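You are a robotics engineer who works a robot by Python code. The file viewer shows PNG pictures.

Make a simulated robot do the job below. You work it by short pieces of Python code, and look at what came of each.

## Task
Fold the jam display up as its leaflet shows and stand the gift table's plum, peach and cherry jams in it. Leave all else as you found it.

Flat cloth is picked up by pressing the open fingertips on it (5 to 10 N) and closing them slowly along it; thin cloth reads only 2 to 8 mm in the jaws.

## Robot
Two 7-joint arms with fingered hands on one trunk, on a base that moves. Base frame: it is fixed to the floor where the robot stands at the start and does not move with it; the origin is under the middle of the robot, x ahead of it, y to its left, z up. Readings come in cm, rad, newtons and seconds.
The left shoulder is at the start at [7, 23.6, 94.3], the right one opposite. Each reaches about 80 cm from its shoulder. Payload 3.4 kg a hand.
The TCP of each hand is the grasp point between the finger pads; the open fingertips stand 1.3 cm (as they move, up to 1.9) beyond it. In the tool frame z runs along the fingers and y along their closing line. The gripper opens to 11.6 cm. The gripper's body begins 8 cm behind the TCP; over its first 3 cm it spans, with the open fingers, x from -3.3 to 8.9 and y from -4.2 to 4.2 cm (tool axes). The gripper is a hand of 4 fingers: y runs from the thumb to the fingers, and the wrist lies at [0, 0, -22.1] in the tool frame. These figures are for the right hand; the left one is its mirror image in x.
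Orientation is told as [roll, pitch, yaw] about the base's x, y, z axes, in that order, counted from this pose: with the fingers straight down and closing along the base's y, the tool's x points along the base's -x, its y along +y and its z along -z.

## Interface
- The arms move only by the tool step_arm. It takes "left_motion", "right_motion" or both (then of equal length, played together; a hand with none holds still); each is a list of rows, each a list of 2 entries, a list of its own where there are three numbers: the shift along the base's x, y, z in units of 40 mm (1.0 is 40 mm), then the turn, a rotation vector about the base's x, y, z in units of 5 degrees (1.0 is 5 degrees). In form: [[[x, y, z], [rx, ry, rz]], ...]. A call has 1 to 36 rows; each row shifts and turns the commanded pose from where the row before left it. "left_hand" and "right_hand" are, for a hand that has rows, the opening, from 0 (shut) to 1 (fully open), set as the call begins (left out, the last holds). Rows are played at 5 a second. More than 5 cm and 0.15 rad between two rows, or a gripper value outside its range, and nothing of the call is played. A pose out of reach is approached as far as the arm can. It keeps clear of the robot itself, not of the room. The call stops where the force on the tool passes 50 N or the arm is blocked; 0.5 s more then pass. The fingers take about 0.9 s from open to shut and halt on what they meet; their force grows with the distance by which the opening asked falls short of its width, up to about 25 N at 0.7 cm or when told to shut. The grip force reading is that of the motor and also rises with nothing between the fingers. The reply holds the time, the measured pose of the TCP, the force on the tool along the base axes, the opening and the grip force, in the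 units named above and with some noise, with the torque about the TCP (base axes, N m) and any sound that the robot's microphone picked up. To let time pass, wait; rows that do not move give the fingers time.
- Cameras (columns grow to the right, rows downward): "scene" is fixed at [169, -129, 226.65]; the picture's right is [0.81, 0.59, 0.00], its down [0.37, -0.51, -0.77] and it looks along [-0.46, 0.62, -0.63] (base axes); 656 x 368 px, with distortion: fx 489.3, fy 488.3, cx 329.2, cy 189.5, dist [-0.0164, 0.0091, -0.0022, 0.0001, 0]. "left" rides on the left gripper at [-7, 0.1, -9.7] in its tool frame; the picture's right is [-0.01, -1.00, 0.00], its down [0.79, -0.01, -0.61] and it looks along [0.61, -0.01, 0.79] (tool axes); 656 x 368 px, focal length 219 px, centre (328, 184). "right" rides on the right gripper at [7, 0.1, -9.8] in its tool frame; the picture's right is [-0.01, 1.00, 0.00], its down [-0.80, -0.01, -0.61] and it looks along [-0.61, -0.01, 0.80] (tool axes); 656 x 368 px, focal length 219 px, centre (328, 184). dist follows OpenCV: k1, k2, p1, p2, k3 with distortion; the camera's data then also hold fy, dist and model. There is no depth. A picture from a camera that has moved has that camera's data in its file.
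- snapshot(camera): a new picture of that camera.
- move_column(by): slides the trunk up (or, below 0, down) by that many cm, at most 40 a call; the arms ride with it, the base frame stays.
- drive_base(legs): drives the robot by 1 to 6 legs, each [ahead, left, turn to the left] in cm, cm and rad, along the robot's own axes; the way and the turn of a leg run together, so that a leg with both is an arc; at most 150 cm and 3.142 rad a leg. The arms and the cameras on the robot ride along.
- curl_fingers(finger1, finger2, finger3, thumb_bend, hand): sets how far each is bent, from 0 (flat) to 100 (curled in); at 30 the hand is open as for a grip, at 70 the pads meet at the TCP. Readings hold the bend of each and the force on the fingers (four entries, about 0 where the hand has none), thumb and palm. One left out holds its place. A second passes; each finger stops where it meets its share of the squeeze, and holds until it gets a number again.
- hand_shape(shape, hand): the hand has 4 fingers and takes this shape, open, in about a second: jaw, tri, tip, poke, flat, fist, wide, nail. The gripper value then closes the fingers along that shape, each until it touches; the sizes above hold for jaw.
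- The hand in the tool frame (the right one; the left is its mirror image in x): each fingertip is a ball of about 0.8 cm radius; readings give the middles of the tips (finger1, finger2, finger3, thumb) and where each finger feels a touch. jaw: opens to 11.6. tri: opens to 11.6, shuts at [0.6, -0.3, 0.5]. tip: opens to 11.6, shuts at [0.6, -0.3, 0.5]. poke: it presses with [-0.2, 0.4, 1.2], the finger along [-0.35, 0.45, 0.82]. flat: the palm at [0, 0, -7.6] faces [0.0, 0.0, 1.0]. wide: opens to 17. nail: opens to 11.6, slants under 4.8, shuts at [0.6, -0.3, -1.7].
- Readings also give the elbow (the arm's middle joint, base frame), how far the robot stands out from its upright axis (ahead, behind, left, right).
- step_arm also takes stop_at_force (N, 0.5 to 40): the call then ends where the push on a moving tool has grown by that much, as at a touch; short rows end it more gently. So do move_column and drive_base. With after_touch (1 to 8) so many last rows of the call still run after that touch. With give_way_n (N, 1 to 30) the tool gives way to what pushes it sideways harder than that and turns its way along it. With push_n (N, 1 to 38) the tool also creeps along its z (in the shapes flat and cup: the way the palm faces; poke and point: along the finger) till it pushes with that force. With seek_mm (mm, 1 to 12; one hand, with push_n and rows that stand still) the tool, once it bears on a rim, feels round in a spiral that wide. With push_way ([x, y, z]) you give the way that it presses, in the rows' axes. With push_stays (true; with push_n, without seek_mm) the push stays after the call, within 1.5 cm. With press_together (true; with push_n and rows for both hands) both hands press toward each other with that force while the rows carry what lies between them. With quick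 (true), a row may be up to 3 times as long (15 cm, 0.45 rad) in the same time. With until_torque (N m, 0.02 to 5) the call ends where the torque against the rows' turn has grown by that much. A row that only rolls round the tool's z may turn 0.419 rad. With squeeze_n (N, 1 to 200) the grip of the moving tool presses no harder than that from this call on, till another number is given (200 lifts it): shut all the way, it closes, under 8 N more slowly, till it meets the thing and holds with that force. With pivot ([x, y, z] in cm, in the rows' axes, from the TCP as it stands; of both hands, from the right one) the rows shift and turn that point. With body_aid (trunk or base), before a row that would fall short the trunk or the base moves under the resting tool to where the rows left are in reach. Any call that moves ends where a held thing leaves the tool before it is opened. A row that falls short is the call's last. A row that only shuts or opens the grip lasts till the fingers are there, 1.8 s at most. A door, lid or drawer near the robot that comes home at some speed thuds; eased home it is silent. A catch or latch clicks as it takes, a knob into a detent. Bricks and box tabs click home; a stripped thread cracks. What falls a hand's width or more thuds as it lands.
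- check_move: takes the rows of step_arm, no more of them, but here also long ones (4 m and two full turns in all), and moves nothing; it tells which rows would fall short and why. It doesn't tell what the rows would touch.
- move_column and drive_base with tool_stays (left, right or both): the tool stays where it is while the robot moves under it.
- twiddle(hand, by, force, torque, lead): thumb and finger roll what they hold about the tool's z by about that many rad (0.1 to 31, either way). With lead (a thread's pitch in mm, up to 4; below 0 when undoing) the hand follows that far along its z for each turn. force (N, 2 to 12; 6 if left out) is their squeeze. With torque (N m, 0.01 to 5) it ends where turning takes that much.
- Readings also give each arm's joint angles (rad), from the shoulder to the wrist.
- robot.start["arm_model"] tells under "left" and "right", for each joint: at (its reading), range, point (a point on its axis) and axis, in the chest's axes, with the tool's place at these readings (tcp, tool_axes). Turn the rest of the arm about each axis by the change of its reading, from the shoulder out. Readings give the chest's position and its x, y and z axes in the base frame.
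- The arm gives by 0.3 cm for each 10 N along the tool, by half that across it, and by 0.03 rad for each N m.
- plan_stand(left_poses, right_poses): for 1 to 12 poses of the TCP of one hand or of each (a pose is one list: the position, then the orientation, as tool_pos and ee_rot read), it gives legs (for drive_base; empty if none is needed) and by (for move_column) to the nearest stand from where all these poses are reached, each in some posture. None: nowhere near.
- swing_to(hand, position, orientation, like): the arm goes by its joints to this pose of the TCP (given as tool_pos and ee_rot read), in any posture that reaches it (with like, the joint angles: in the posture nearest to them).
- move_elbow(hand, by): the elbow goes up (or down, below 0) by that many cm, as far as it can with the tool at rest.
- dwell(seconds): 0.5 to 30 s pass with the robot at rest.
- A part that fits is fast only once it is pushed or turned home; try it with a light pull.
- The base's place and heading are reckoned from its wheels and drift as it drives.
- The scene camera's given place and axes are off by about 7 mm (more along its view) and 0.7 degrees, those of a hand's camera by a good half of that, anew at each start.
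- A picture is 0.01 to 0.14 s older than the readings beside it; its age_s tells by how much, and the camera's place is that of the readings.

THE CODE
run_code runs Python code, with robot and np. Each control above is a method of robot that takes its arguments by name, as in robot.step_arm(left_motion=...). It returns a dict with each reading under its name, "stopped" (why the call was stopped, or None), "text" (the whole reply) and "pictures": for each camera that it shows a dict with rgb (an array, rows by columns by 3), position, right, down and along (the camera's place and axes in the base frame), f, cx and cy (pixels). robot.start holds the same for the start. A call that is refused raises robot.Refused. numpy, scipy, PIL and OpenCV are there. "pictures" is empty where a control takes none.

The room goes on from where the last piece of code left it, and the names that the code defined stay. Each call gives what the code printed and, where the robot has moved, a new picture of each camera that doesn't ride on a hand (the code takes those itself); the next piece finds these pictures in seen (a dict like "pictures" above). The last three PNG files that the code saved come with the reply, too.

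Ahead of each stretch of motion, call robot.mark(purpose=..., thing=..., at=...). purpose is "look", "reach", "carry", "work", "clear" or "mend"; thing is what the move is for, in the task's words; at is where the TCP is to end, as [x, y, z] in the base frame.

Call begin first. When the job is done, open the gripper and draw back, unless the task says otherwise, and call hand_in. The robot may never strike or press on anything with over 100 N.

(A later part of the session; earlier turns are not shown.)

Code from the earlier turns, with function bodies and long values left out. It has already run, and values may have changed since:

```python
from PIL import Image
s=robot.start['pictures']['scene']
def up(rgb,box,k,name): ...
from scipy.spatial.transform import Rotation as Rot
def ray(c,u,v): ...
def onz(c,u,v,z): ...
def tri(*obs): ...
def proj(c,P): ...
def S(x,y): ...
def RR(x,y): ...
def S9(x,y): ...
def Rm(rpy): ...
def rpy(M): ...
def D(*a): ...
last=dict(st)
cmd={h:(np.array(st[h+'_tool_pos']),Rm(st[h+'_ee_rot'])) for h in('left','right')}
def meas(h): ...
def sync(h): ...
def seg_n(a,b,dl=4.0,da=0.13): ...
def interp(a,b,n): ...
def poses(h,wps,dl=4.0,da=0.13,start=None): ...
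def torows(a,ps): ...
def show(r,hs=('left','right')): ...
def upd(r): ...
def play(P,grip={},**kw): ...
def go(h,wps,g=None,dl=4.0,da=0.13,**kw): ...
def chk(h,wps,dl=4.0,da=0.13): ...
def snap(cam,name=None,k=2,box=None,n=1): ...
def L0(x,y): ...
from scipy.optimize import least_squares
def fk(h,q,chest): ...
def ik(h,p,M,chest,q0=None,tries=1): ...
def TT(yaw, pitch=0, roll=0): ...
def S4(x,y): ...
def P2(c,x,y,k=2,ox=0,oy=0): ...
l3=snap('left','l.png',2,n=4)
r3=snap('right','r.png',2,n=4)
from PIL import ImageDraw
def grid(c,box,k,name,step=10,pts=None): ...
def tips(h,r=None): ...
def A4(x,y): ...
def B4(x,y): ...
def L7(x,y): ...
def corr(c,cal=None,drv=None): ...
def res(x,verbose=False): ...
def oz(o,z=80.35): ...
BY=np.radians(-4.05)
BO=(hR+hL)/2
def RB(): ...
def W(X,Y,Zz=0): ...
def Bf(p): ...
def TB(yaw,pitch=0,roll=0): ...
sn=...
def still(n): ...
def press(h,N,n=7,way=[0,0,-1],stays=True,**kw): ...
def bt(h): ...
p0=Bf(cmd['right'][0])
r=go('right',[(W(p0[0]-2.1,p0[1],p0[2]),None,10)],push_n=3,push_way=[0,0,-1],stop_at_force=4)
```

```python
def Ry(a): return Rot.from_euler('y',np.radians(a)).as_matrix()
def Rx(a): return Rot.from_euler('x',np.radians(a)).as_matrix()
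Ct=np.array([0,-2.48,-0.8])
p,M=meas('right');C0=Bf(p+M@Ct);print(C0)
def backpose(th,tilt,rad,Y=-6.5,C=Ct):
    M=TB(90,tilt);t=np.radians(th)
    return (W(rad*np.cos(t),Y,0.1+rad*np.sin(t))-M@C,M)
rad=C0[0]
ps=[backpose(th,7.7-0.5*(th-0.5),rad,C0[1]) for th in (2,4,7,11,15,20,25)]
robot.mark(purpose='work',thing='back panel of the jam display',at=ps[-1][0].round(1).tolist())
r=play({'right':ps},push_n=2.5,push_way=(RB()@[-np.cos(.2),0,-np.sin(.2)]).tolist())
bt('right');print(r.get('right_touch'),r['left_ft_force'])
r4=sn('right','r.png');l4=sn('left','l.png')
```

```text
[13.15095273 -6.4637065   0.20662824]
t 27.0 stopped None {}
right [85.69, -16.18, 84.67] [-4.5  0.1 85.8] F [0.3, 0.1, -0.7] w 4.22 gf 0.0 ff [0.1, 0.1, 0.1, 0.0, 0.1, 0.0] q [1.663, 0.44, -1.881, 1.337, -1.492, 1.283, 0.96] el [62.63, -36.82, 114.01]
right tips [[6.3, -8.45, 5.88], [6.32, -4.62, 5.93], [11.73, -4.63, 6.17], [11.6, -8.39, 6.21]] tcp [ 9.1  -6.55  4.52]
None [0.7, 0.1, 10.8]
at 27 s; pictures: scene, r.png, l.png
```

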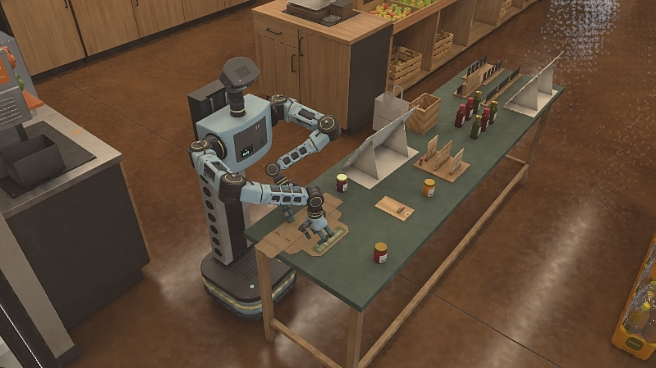

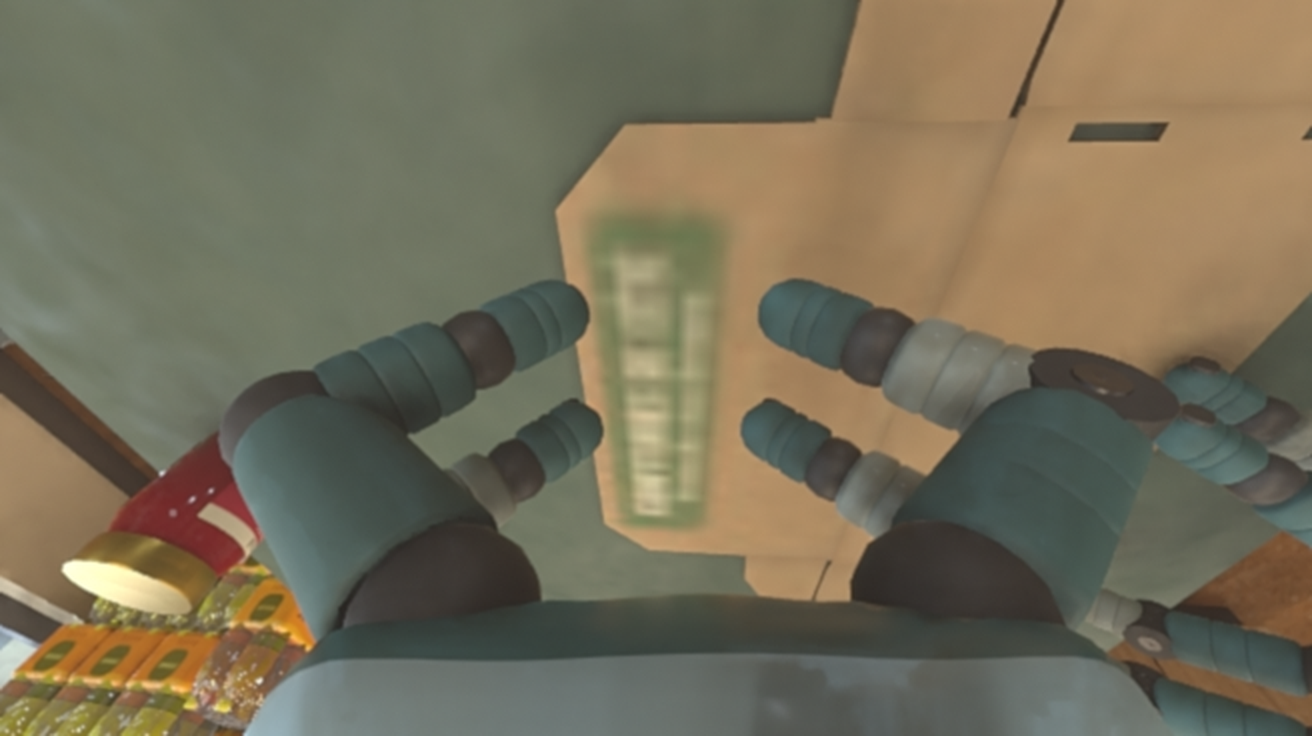

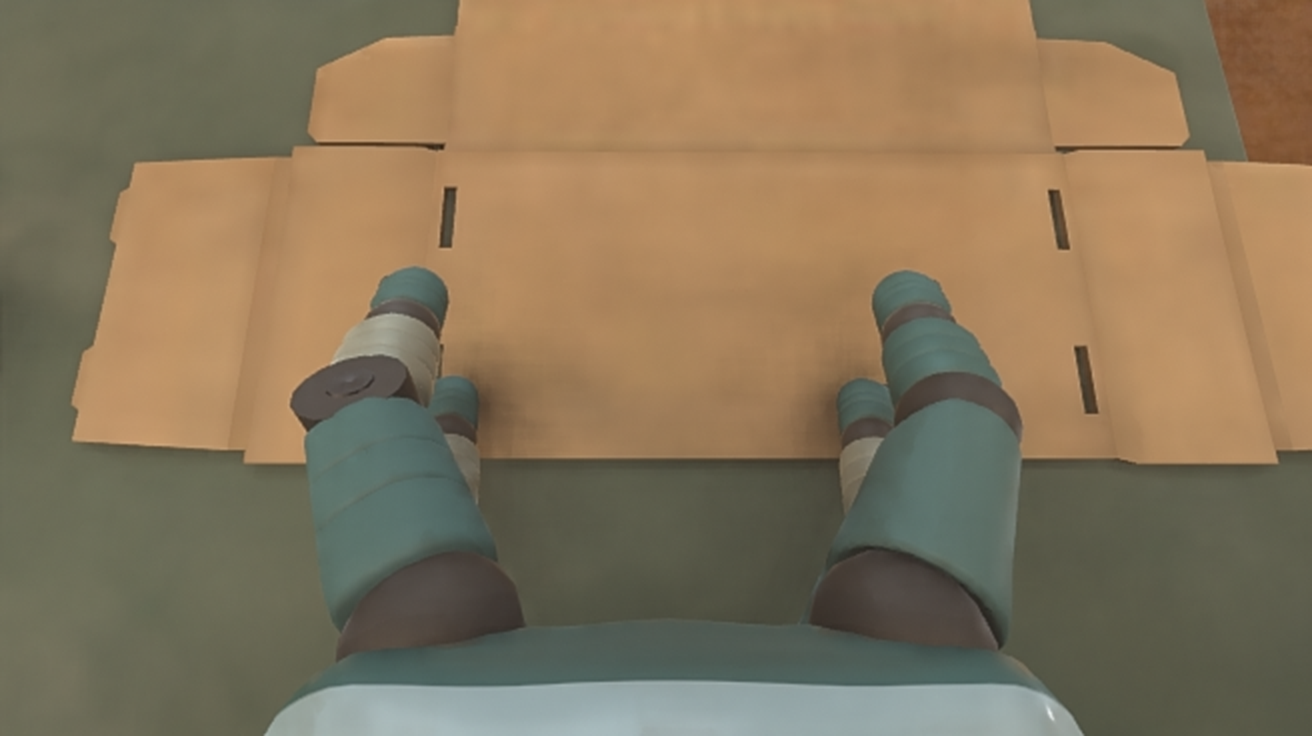

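```python
H0=0.05
def model(back=0,earR=0,earL=0,wR=0,wL=0,fR=0,fL=0):
    # polylines of the blank in its own frame
    out={}
    out['base']=np.array([[0,-11.6,H0],[0,11.6,H0],[-11.5,11.6,H0],[-11.5,-11.6,H0]])
    Rb=Ry(-back)
    out['back']=np.array([[0,-11.5,0],[10.75,-11.5,0],[13.2,-9,0],[13.2,9,0],[10.75,11.5,0],[0,11.5,0]])@Rb.T+[0,0,H0]
    for sg,e,w,f,n in((-1,earR,wR,fR,'R'),(1,earL,wL,fL,'L')):
        E=np.array([[0.2,0,0],[4.75,0,0],[4.72,2.7,0],[3.23,5.15,0],[0.5,5.15,0],[0.2,4.85,0]])*[1,sg,1]
        out['ear'+n]=(E@Rx(sg*e).T+[0,sg*11.5,0])@Rb.T+[0,0,H0]
        o=np.array([0,sg*11.7,H0]);R1=Rx(sg*w)
        out['wall'+n]=(np.array([[0,0,0],[0,5.35,0],[-11.5,5.35,0],[-11.5,0,0]])*[1,sg,1])@R1.T+o
        o2=o+R1@[0,sg*5.35,0];o3=o2+Rx(sg*(w+f/2))@[0,sg*.6,0]
        out['flap'+n]=(np.array([[-.4,0,0],[-.75,5.15,0],[-1.8,5.15,0],[-1.9,5.45,0],[-3.7,5.45,0],[-3.8,5.15,0],[-7.7,5.15,0],[-7.8,5.45,0],[-9.6,5.45,0],[-9.7,5.15,0],[-10.85,5.15,0],[-11.1,0,0]])*[1,sg,1])@Rx(sg*(w+f)).T+o3
    return out
def over(c,name,k=2,box=(0,0,656,368),**ang):
    im=Image.fromarray(c['rgb']).crop(box);im=im.resize((im.width*k,im.height*k),Image.BICUBIC);d=ImageDraw.Draw(im)
    for n,P in model(**ang).items():
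        Q=[W(*p) for p in P]
        for a,b in zip(Q,Q[1:]+Q[:1]):
            L_=[a+(b-a)*t for t in np.linspace(0,1,9)]
            uv=[tuple((proj(c,q)-box[:2]+.5)*k) for q in L_ if (q-c['position'])@c['along']>2]
            if len(uv)>1:d.line(uv,fill={'ba':'red','ea':'yellow','wa':'cyan','fl':'blue'}[n[:2]])
    im.save(name)
def fitang(key,obs,base={}):
    # obs: (cam,u,v,panel,index)
    keys=key.split(',')
    def f(x):
        m=model(**{**base,**dict(zip(keys,x))});return np.concatenate([proj(c,W(*m[n][i]))-[u,v] for (c,u,v),n,i in obs])
    so=min((least_squares(f,[base.get(k,a0) for k in keys]) for a0 in(10,90,150)),key=lambda s:s.cost);print(dict(zip(keys,so.x.round(1))),so.fun.round(1));return so.x
fitang('back',[(P2(r4,556,211),'back',2),(P2(r4,625,125),'back',1),(P2(r4,604,523),'back',3),(P2(r4,648,549),'back',4)])
over(r4,'r.png');over(l4,'l.png')
```

```text
{'back': np.float64(360.4)} [-0.8 -1.  -0.7 -1.8  0.4  0.5  0.1  0.3]
at 27 s; pictures: r.png, l.png
```

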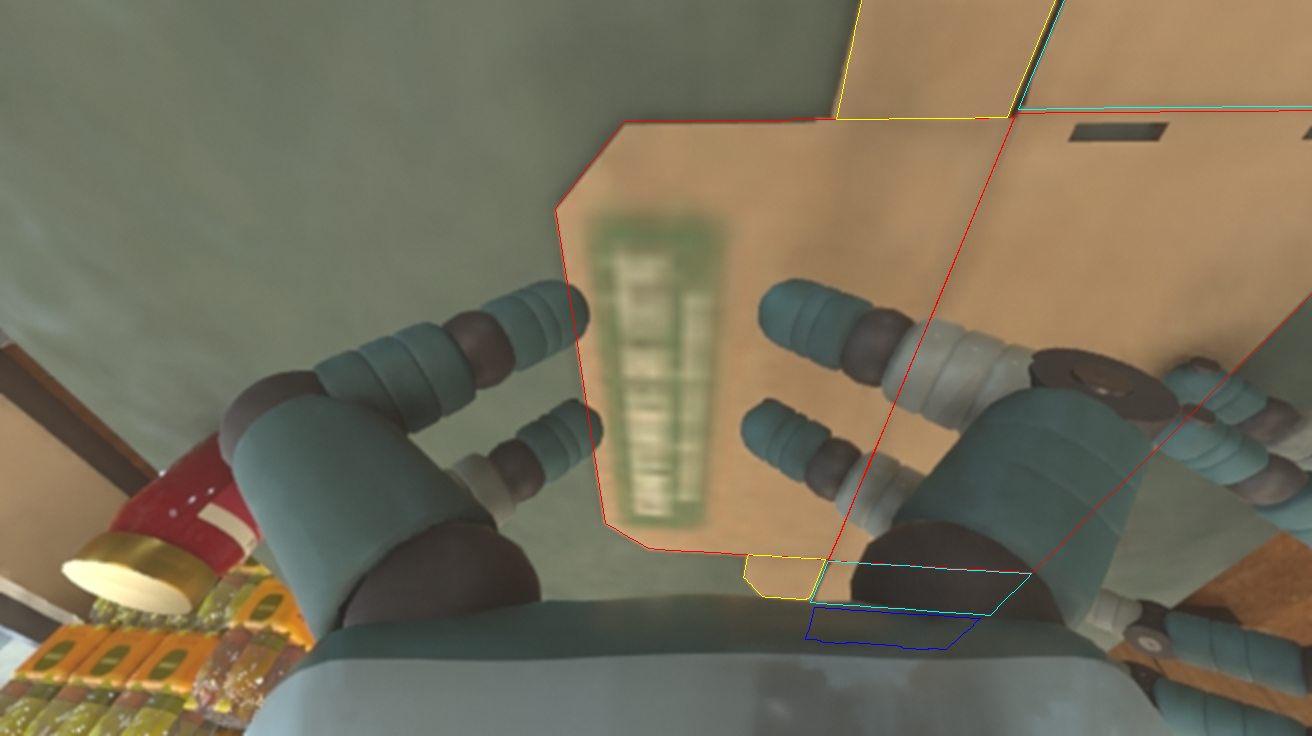

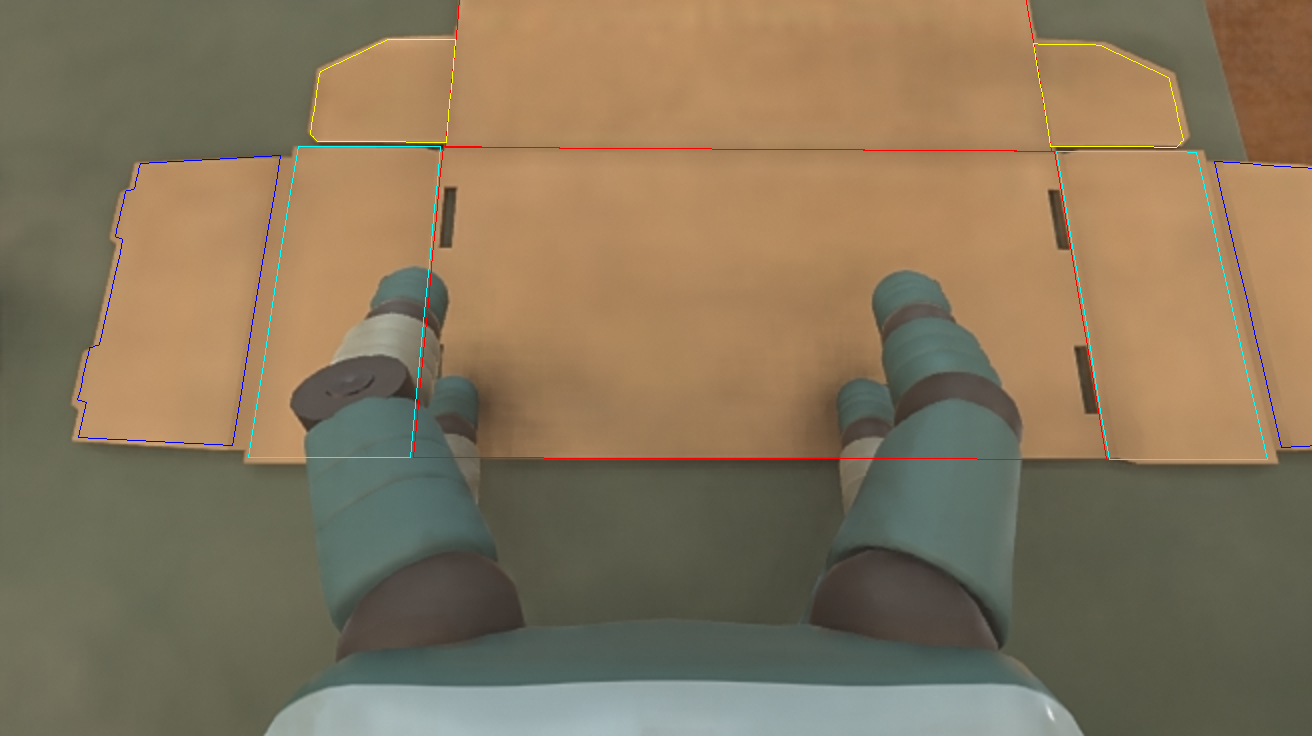

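```python
robot.mark(purpose='mend',thing='back panel of the jam display',at=W(10.2,-6.5,-0.3).round(1).tolist())
r=go('right',[(W(11.5,-6.5,1.0),TB(90,8),3),(W(11.5,-6.5,-0.25),None,2)])
def st_(h):
    print(h,'ftips',last[h+'_fingertips'],'touch',last.get(h+'_touch'),'tq',last[h+'_torque']);bt(h)
r=go('right',[(W(11.5,-6.5,-0.25),None,3),(W(10.25,-6.5,-0.25),None,6),(W(10.25,-6.5,-0.25),None,2)],push_n=4,push_way=[0,0,-1],push_stays=True)
st_('right');print(r['left_ft_force'])
r4=sn('right');over(r4,'r.png',5,(200,80,440,260))
```

```text
t 28.8 stopped None {}
right [88.14, -16.27, 79.92] [ 7.7  0.1 86.4] F [0.0, -0.1, 0.0] w 4.22 gf 0.0 ff [0.0, 0.1, 0.0, 0.1, 0.0, 0.0] q [1.475, 0.14, -1.836, 0.663, -1.335, 1.44, 0.569] el [63.63, -28.47, 108.96]
t 31.5 stopped None {}
right [87.21, -16.26, 79.77] [ 7.6  0.1 86.2] F [6.5, -1.1, 4.3] w 3.98 gf 0.0 ff [0.1, 0.0, 2.8, 0.0, 4.2, 0.0] q [1.492, 0.208, -1.841, 0.805, -1.347, 1.414, 0.642] el [63.59, -30.39, 109.1]
right ftips [[1.91, 2.68, -1.57], [-1.92, 2.67, -1.63], [-1.94, -2.64, -1.58], [1.92, -2.53, -1.53]] touch [None, None, [-1.88, -2.47, -0.84], [1.76, -2.5, -0.85]] tq [-0.04, -0.11, 0.03]
right tips [[8.18, -8.45, 1.53], [8.18, -4.62, 1.58], [13.44, -4.57, 0.83], [13.34, -8.43, 0.81]] tcp [10.62 -6.53 -0.38]
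[-0.7, 0.2, 9.0]
at 32 s; pictures: scene, r.png
```

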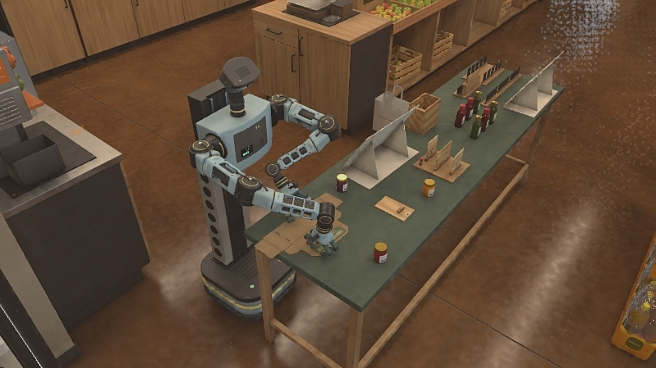

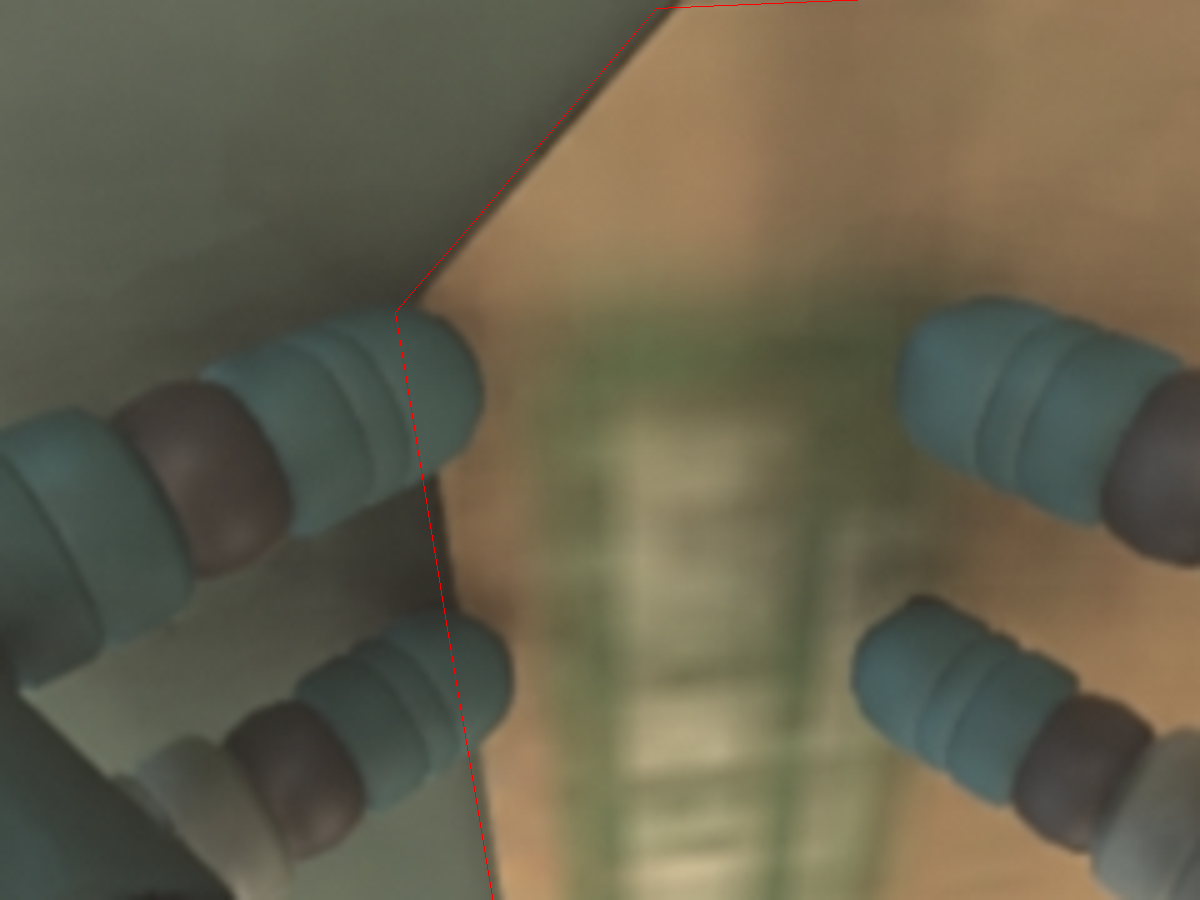

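```python
robot.mark(purpose='work',thing='back panel of the jam display',at=W(10.3,-6.5,0.5).round(1).tolist())
p0=Bf(cmd['right'][0])
r=go('right',[(W(p0[0],p0[1],p0[2]+0.8),None,4),(W(p0[0],p0[1],p0[2]+0.8),None,2)])
st_('right');print(r['left_ft_force'])
r4=sn('right');over(r4,'r.png',5,(200,80,440,260))
```

```text
t 33.4 stopped None {}
right [86.97, -16.31, 80.38] [ 7.7  0.2 86.2] F [4.2, -2.6, -0.8] w 4.07 gf 0.0 ff [0.0, 0.1, 2.7, 0.0, 2.9, 0.1] q [1.504, 0.22, -1.84, 0.827, -1.344, 1.426, 0.651] el [64.1, -30.53, 109.63]
right ftips [[1.91, 2.68, -1.57], [-1.92, 2.67, -1.63], [-1.96, -2.67, -1.51], [1.89, -2.71, -1.63]] touch [None, None, [-1.91, -2.59, -0.68], [1.7, -2.65, -0.72]] tq [0.04, -0.01, -0.05]
right tips [[7.95, -8.51, 2.15], [7.95, -4.68, 2.19], [13.23, -4.62, 1.36], [13.3, -8.47, 1.49]] tcp [10.39 -6.59  0.23]
[-1.5, 1.4, 9.3]
at 33 s; pictures: scene, r.png
```

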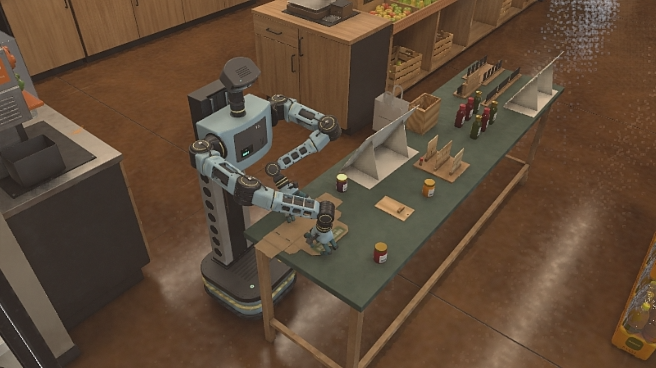

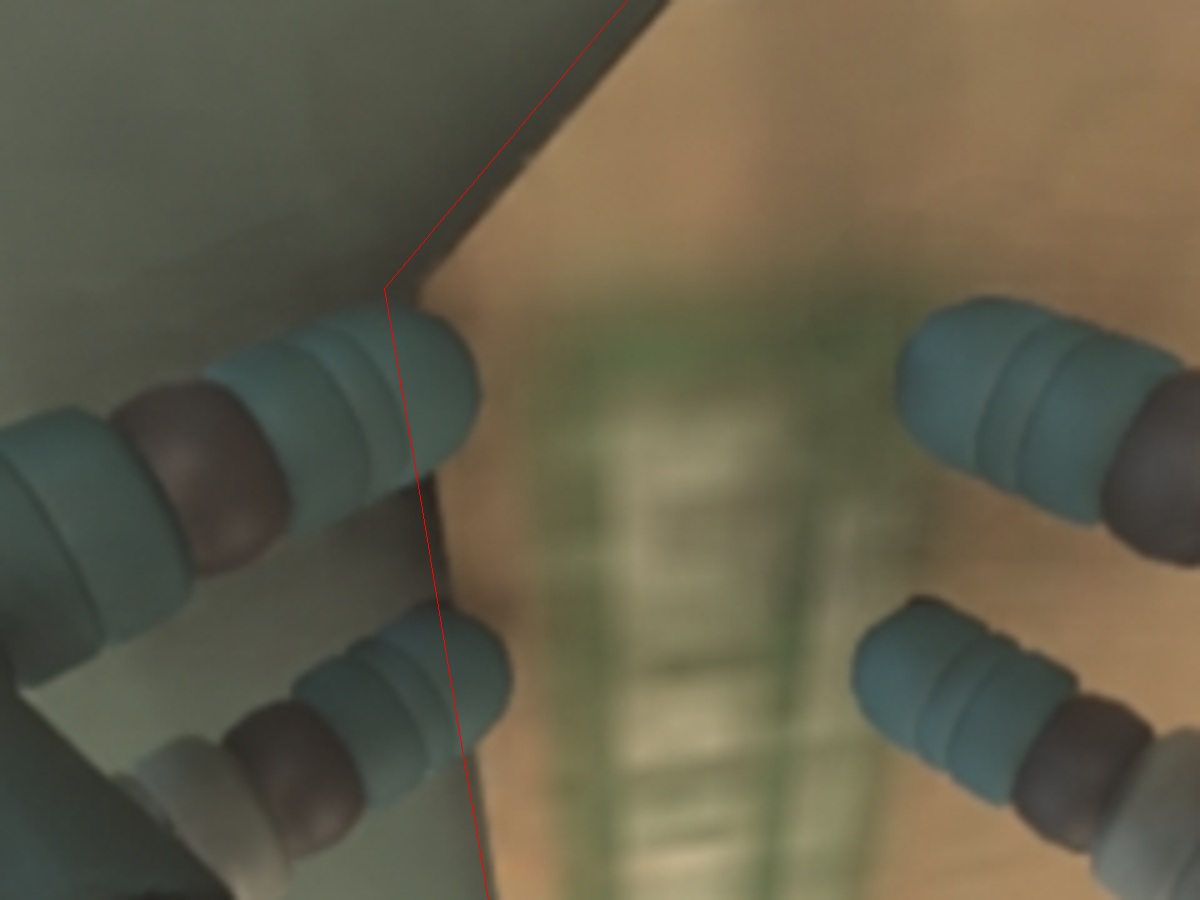

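```python
Ct=np.array([0,-2.62,-0.7])
def rotabout(pose,piv,Rw): return (piv+Rw@(pose[0]-piv),Rw@pose[1])
def backang(h='right'):
    p,M=meas(h);c=Bf(p+M@Ct)-[-0.1,0,H0];return np.degrees(np.arctan2(c[2],c[0])),np.hypot(c[0],c[2])
def arc_back(dth,n,N=5):
    sync('right');th,rad=backang();piv=W(-0.1,0,H0)
    ps=[rotabout(cmd['right'],piv,RB()@Ry(-dth*k/n)@RB().T) for k in range(1,n+1)]
    t=np.radians(th+dth/3)
    r=play({'right':ps},push_n=N,push_way=(RB()@[-np.cos(t),0,-np.sin(t)]).tolist(),push_stays=True)
    th,rad=backang();t=np.radians(th);F=np.array(r['right_ft_force'])@RB()
    print('th',round(th,1),'rad',round(rad,2),'Frad',round(F@[np.cos(t),0,np.sin(t)],1),'Ftan',round(F@[-np.sin(t),0,np.cos(t)],1),r.get('right_touch'),r['left_ft_force'])
    return r.get('right_touch') is not None
robot.mark(purpose='work',thing='back panel of the jam display',at=W(7,-6.5,7).round(1).tolist())
for d,n in((12,6),(15,6),(15,6)):
    if not arc_back(d,n): break
r4=sn('right');over(r4,'r.png',back=backang()[0]);l4=sn('left');over(l4,'l.png',back=backang()[0])
```

```text
t 35.1 stopped None {}
right [86.35, -16.25, 82.63] [-4.3 -0.2 86.1] F [-0.9, -0.4, 0.7] w 4.21 gf 0.1 ff [0.1, 0.0, 0.1, 0.0, 0.0, 0.0] q [1.614, 0.408, -1.885, 1.26, -1.501, 1.255, 0.918] el [62.67, -36.13, 112.74]
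th 15.0 rad 12.86 Frad -0.7 Ftan 0.9 None [-2.5, 0.0, 11.5]
at 35 s; pictures: scene, r.png, l.png
```

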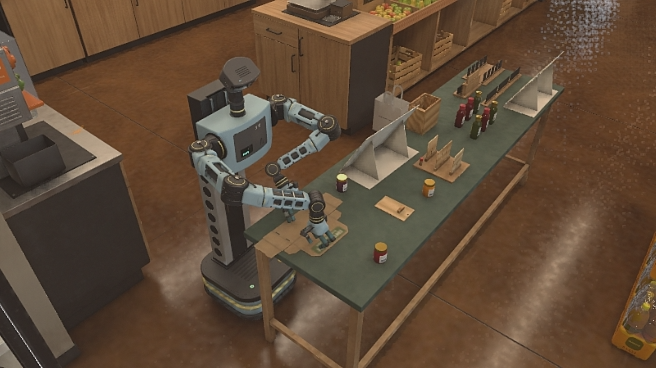

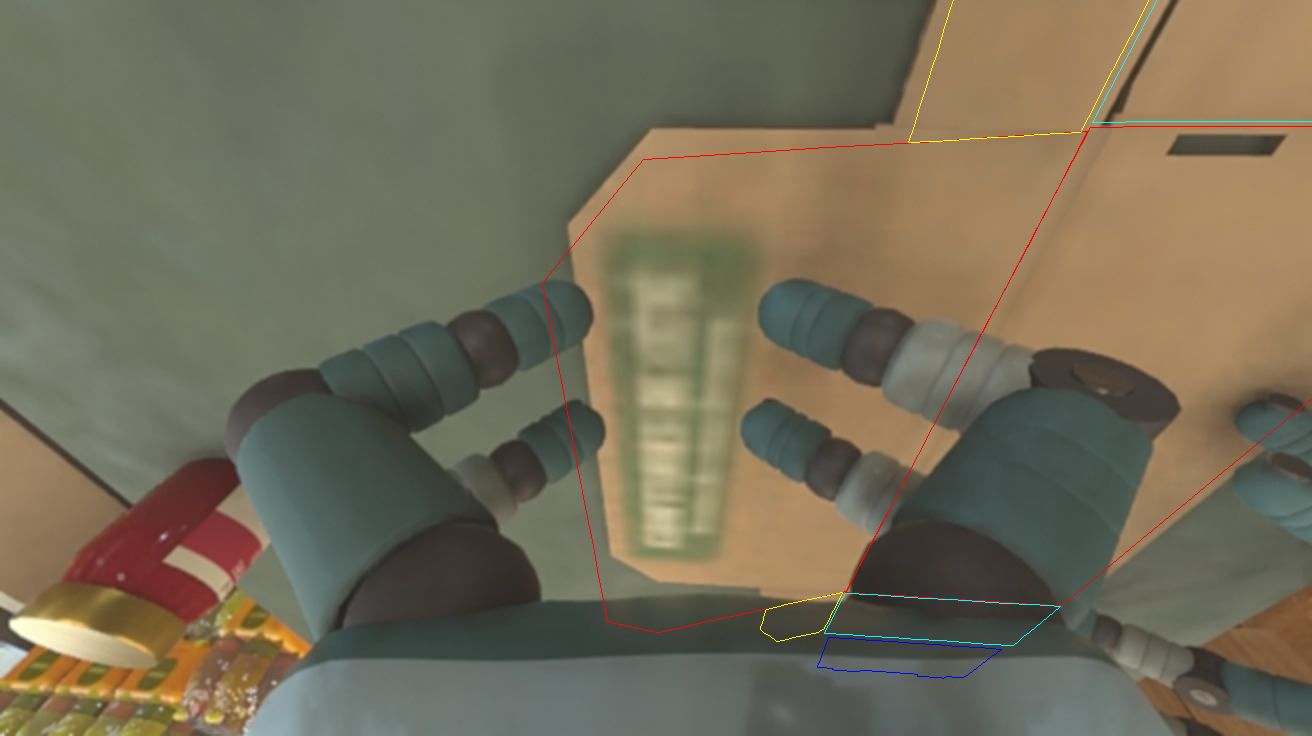

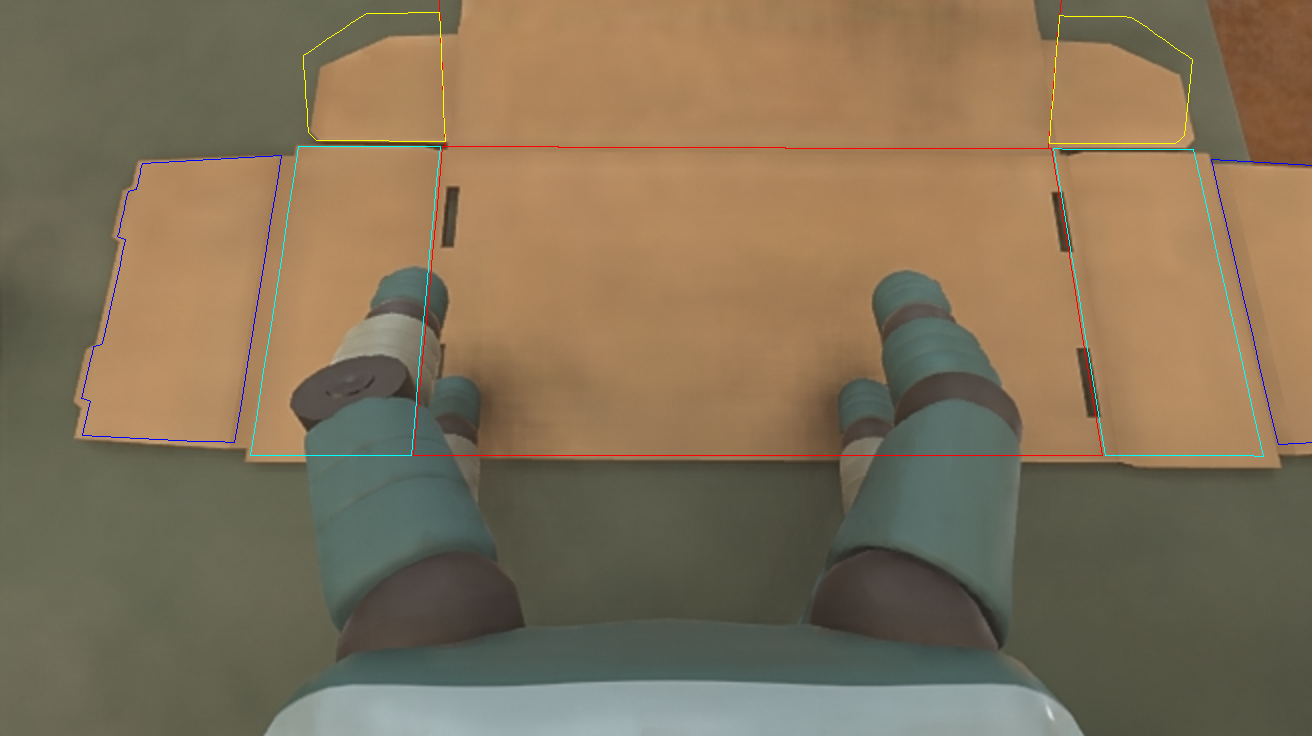

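```python
sc0=corr(s)
print('counter',[onz(sc0,*p,0).round() for p in [(149,286),(130,296),(75,335)]], [onz(sc0,123,156,z).round() for z in(90,100)])
print('table right edge',[Bf(oz(o,80.0)).round(1) for o in [P2(l3,1012,10),P2(l3,1040,290),P2(l3,1076,653),P2(r3,100,250),P2(r3,0,130)]])
sync('right');sync('left')
PR=poses('right',[(W(8,-12,7),TB(72,-4,9),3),(W(8,-27,6),TB(0,0,45),11)])
pl=cmd['left']
PL=[pl]*3+poses('left',[(pl[0]+RB()@[0,-9.5,0],None,11)])
rr=robot.check_move(left_motion=torows(cmd['left'],PL),right_motion=torows(cmd['right'],PR));print(rr['text'])
print(max(np.linalg.norm(x[1]) for x in torows(cmd['right'],PR))*5)
```

```text
counter [array([-20., -38.,   0.]), array([-23., -50.,   0.]), array([-25., -83.,  -0.])] [array([-18., -31.,  90.]), array([ -4., -38., 100.])]
table right edge [array([ 21.4, -18.8,  -0.2]), array([  0.3, -19.1,  -0.2]), array([-20.6, -19.5,  -0.2]), array([39.6, -2.5, -0.2]), array([40. , -8.6, -0.2])]
every row is in reach
left fingertips at the last pose, as now bent (base frame): [[69.9, -7.8, 83.4], [67.4, -7.6, 80.7], [66.4, -20.8, 80.7], [69.0, -21.0, 83.4]]
right fingertips at the last pose, as now bent (base frame): [[81.4, -35.5, 89.1], [85.2, -35.8, 89.1], [85.0, -39.5, 85.2], [81.2, -39.2, 85.3]]
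7.328160914210517
at 35 s; pictures: scene
```

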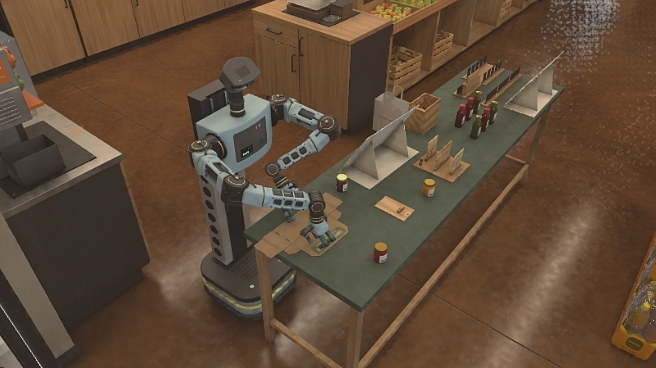

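```python
PL=[pl]*3+poses('left',[(pl[0]+RB()@[0,-10,0],None,11)])
robot.mark(purpose='mend',thing='jam display (slide its back panel over the table edge)',at=PL[-1][0].round(1).tolist())
r=play({'left':PL,'right':PR})
r=upd(robot.hand_shape(shape='poke',hand='right'));show(r);sync('right');sync('left');st_('right');st_('left')
r4=sn('right','r.png');l4=sn('left','l.png');s4=sn('scene','a.png',7,(210,150,380,290))
```

```text
t 38.6 stopped None {}
left [67.62, -14.78, 82.61] [ -0.1 -47.   -3.8] F [-0.3, 2.9, 8.7] w 11.6 gf 0.0 ff [0.1, 3.7, 4.6, 0.0, 0.0, 0.0] q [1.475, -0.166, -1.976, 1.859, -2.51, 1.635, 0.548] el [62.41, 12.57, 108.48]
right [83.27, -36.48, 86.23] [45.4  0.  -3.9] F [0.3, -0.1, -0.4] w 4.23 gf 0.0 ff [0.0, 0.1, 0.0, 0.0, 0.1, 0.0] q [1.395, 1.049, -1.653, 1.068, -0.717, 1.332, 1.454] el [52.72, -49.74, 109.2]
t 40.2 stopped None {}
left [67.66, -14.77, 82.57] [  0.2 -47.2  -3.8] F [1.1, 2.7, 7.0] w 11.58 gf 0.0 ff [0.0, 3.7, 3.9, 0.0, 0.0, 0.0] q [1.475, -0.166, -1.977, 1.857, -2.51, 1.637, 0.548] el [62.41, 12.57, 108.48]
right [83.29, -36.52, 86.25] [45.4  0.  -3.9] F [0.0, -0.2, 0.3] w 0.0 gf 0.1 ff [0.0, 0.0, 0.1, 0.1, 0.0, 0.0] q [1.395, 1.049, -1.653, 1.07, -0.719, 1.332, 1.454] el [52.43, -49.75, 109.2]
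right ftips [[1.94, 1.1, -1.88], [-1.97, 1.22, -1.83], [-1.94, -1.17, -1.85], [0.18, 0.26, 0.68]] touch [None, None, [-1.91, -2.59, -0.68], [1.7, -2.65, -0.72]] tq [-0.02, 0.0, 0.03]
right tips [[6.2, -27.59, 8.2], [10.11, -27.46, 8.25], [10.09, -29.15, 6.56], [7.96, -26.35, 5.81]] tcp [  8.14 -27.01   6.1 ]
left ftips [[-1.88, 6.62, 0.46], [1.94, 6.68, 0.39], [1.84, -6.74, 0.42], [-1.91, -6.58, 0.49]] touch [None, [2.33, 7.24, 0.8], [2.29, -7.31, 0.97], None] tq [0.05, 0.08, 0.03]
left tips [[-7.41, 0.21, 3.5], [-10.06, 0.25, 0.75], [-9.88, -13.16, 0.77], [-7.28, -12.99, 3.47]] tcp [-8.98 -6.42  2.42]
at 40 s; pictures: scene, r.png, l.png, a.png
```

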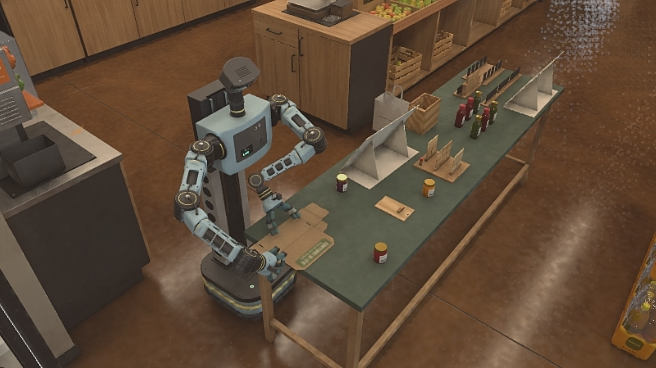

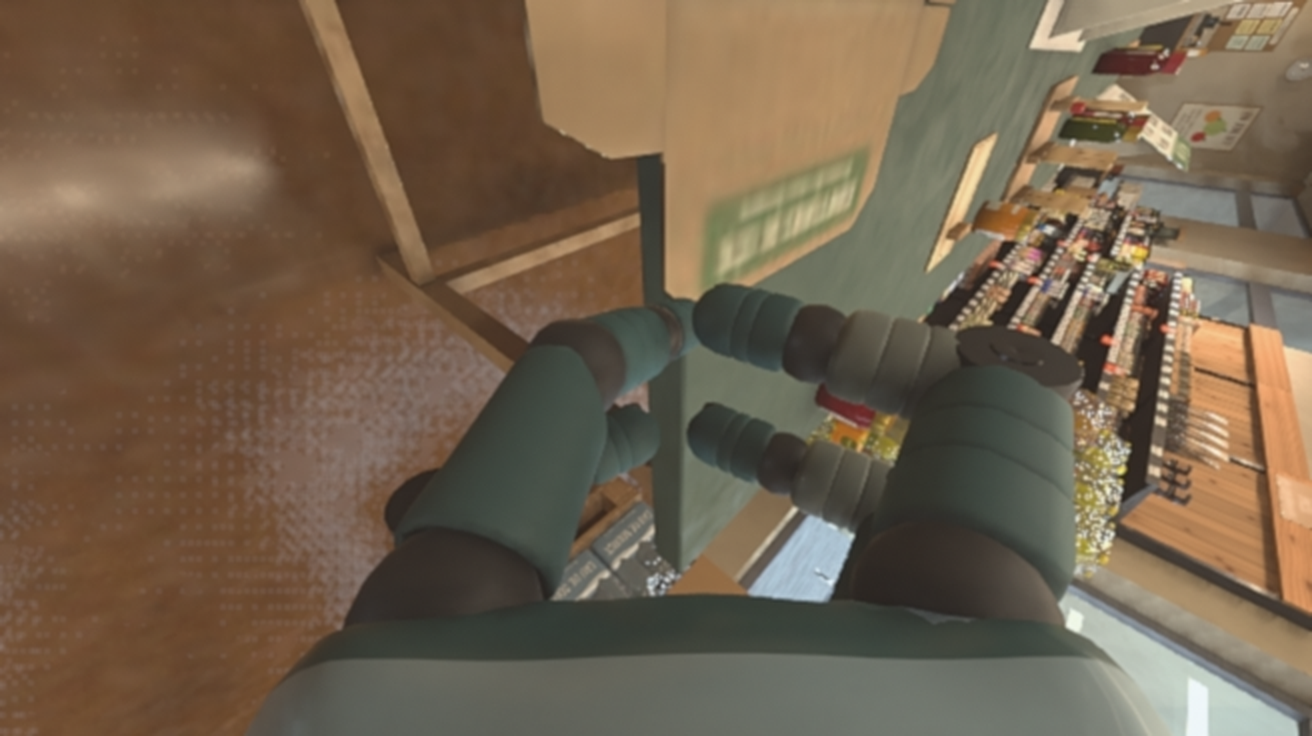

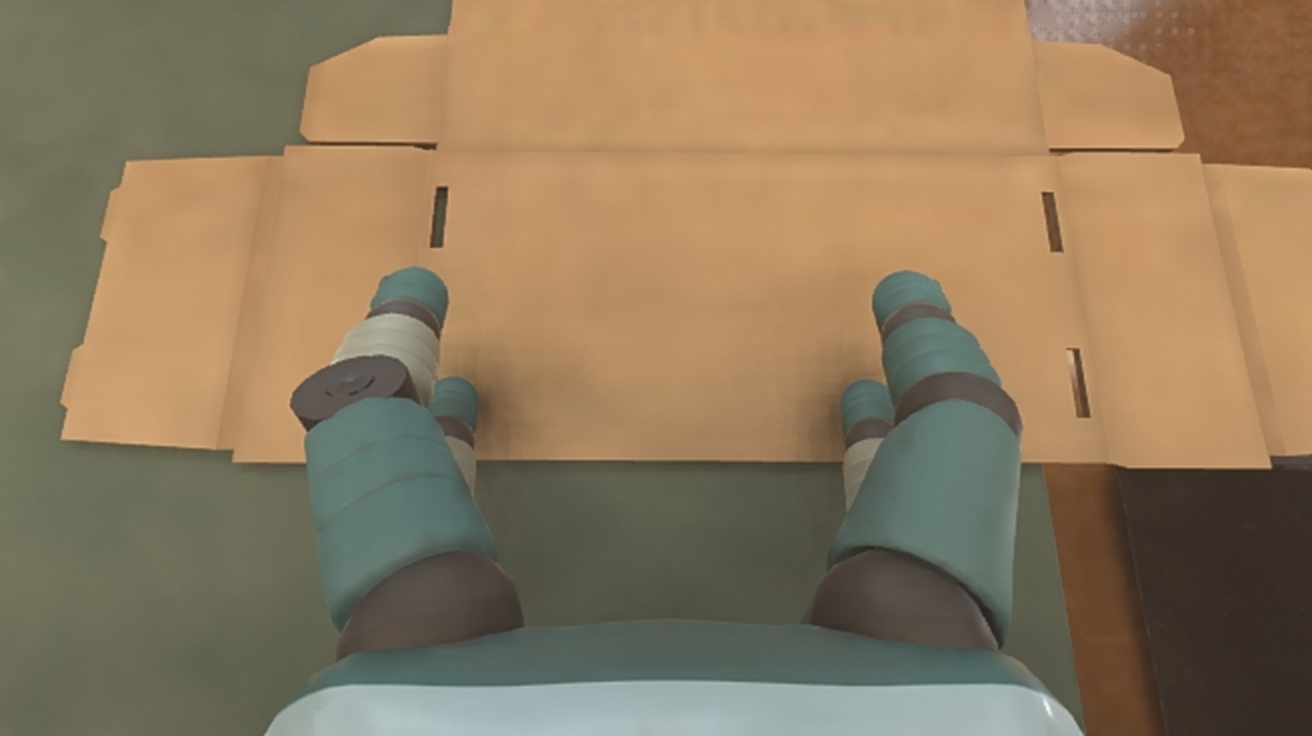

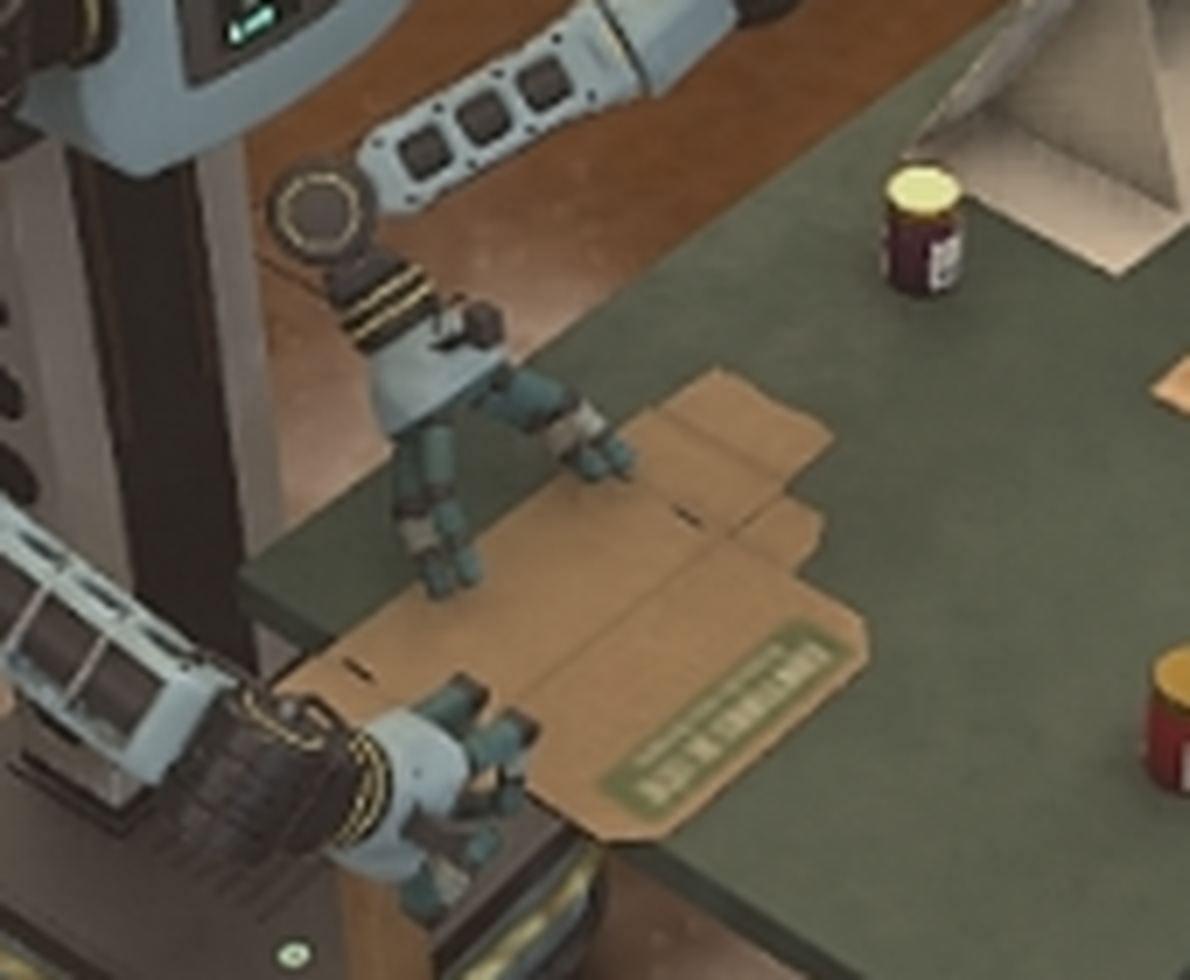

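```python
def upd(r):
    for k in('left_touch','right_touch'): last.pop(k,None)
    last.update(r); return r
def fitpose(obs,ang={},keys=[],apply=True):
    global BO,BY
    BO0,BY0=BO.copy(),BY
    def f(x):
        global BO,BY
        BO=BO0+[x[0],x[1],0];BY=BY0+np.radians(x[2]);m=model(**{**ang,**dict(zip(keys,x[3:]))})
        return np.concatenate([proj(c,W(*m[n][i]))-[u,v] for (c,u,v),n,i in obs])
    so=least_squares(f,[0,0,0]+[ang.get(k,0) for k in keys]);f(so.x);print('fit',so.x.round(2),dict(zip(keys,so.x[3:].round(1))),'res',so.fun.round(1),BO.round(2),np.degrees(BY).round(2))
    if not apply: BO,BY=BO0,BY0
    return so.x
fitpose([(P2(l4,285,146),'wallL',1),(P2(l4,233,462),'wallL',2),(P2(l4,1200,154),'wallR',1),(P2(l4,1272,469),'wallR',2),(P2(l4,378,37),'earL',2),(P2(l4,311,67),'earL',3),(P2(l4,1102,44),'earR',2),(P2(l4,1170,76),'earR',3),(P2(r4,609,158),'earR',2),(P2(r4,544,122),'earR',3)])
over(r4,'r.png')
print('edge',[Bf(oz(o,80.0)).round(2) for o in [P2(l4,1045,470),P2(r4,682,560)]],Bf(onz(r4,332,100,80.2)).round(2))
PK=np.array([0.18,0.26,0.68])
def pk(X,Y,Zz,M,t=None): return (W(X,Y,Zz)-M@(PK if t is None else t),M)
def backf(th,roll,rho=9.7,Y=-10.5,yaw=0):
    t=np.radians(th);X=rho*np.cos(t)+0.9*np.sin(t);Zz=H0+rho*np.sin(t)-0.9*np.cos(t)
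    return pk(X,Y,Zz,RB()@Rot.from_euler('z',np.radians(yaw)).as_matrix()@TT(0,0,roll))
app=poses('right',[pk(9.7,-13.6,0.5,TB(0,0,58)),pk(9.7,-12.6,-1.3,TB(0,0,60)),pk(9.7,-10.5,-1.3,TB(0,0,60))],dl=2.5)
arc=[backf(th,np.interp(th,[0,25],[60,72]),yaw=np.interp(th,[25,70],[0,8])) for th in np.arange(2,131,8)]
rr=robot.check_move(right_motion=torows(cmd['right'],app+arc));print(len(app),len(arc),rr['text'])
```

```text
fit [-0.73 -9.71  0.06] {} res [ 2.5  0.5  2.7 -1.2 -3.9  0.6 -5.1 -1.9  1.1  1.5  0.8  2.6 -2.5  1.7
 -2.3  2.4 -2.1  1.7 -4.1 -0.4] [ 76.34 -18.71  80.15] -3.99
edge [array([-11.49, -10.41,  -0.15]), array([38.19, -9.75, -0.15])] [  6.7  -11.25   0.05]
5 17 every row is in reach
right fingertips at the last pose, as now bent (base frame): [[68.5, -31.0, 89.7], [72.3, -30.6, 89.7], [72.3, -31.4, 87.4], [70.0, -28.8, 88.0]]
at 40 s; pictures: scene, r.png
```

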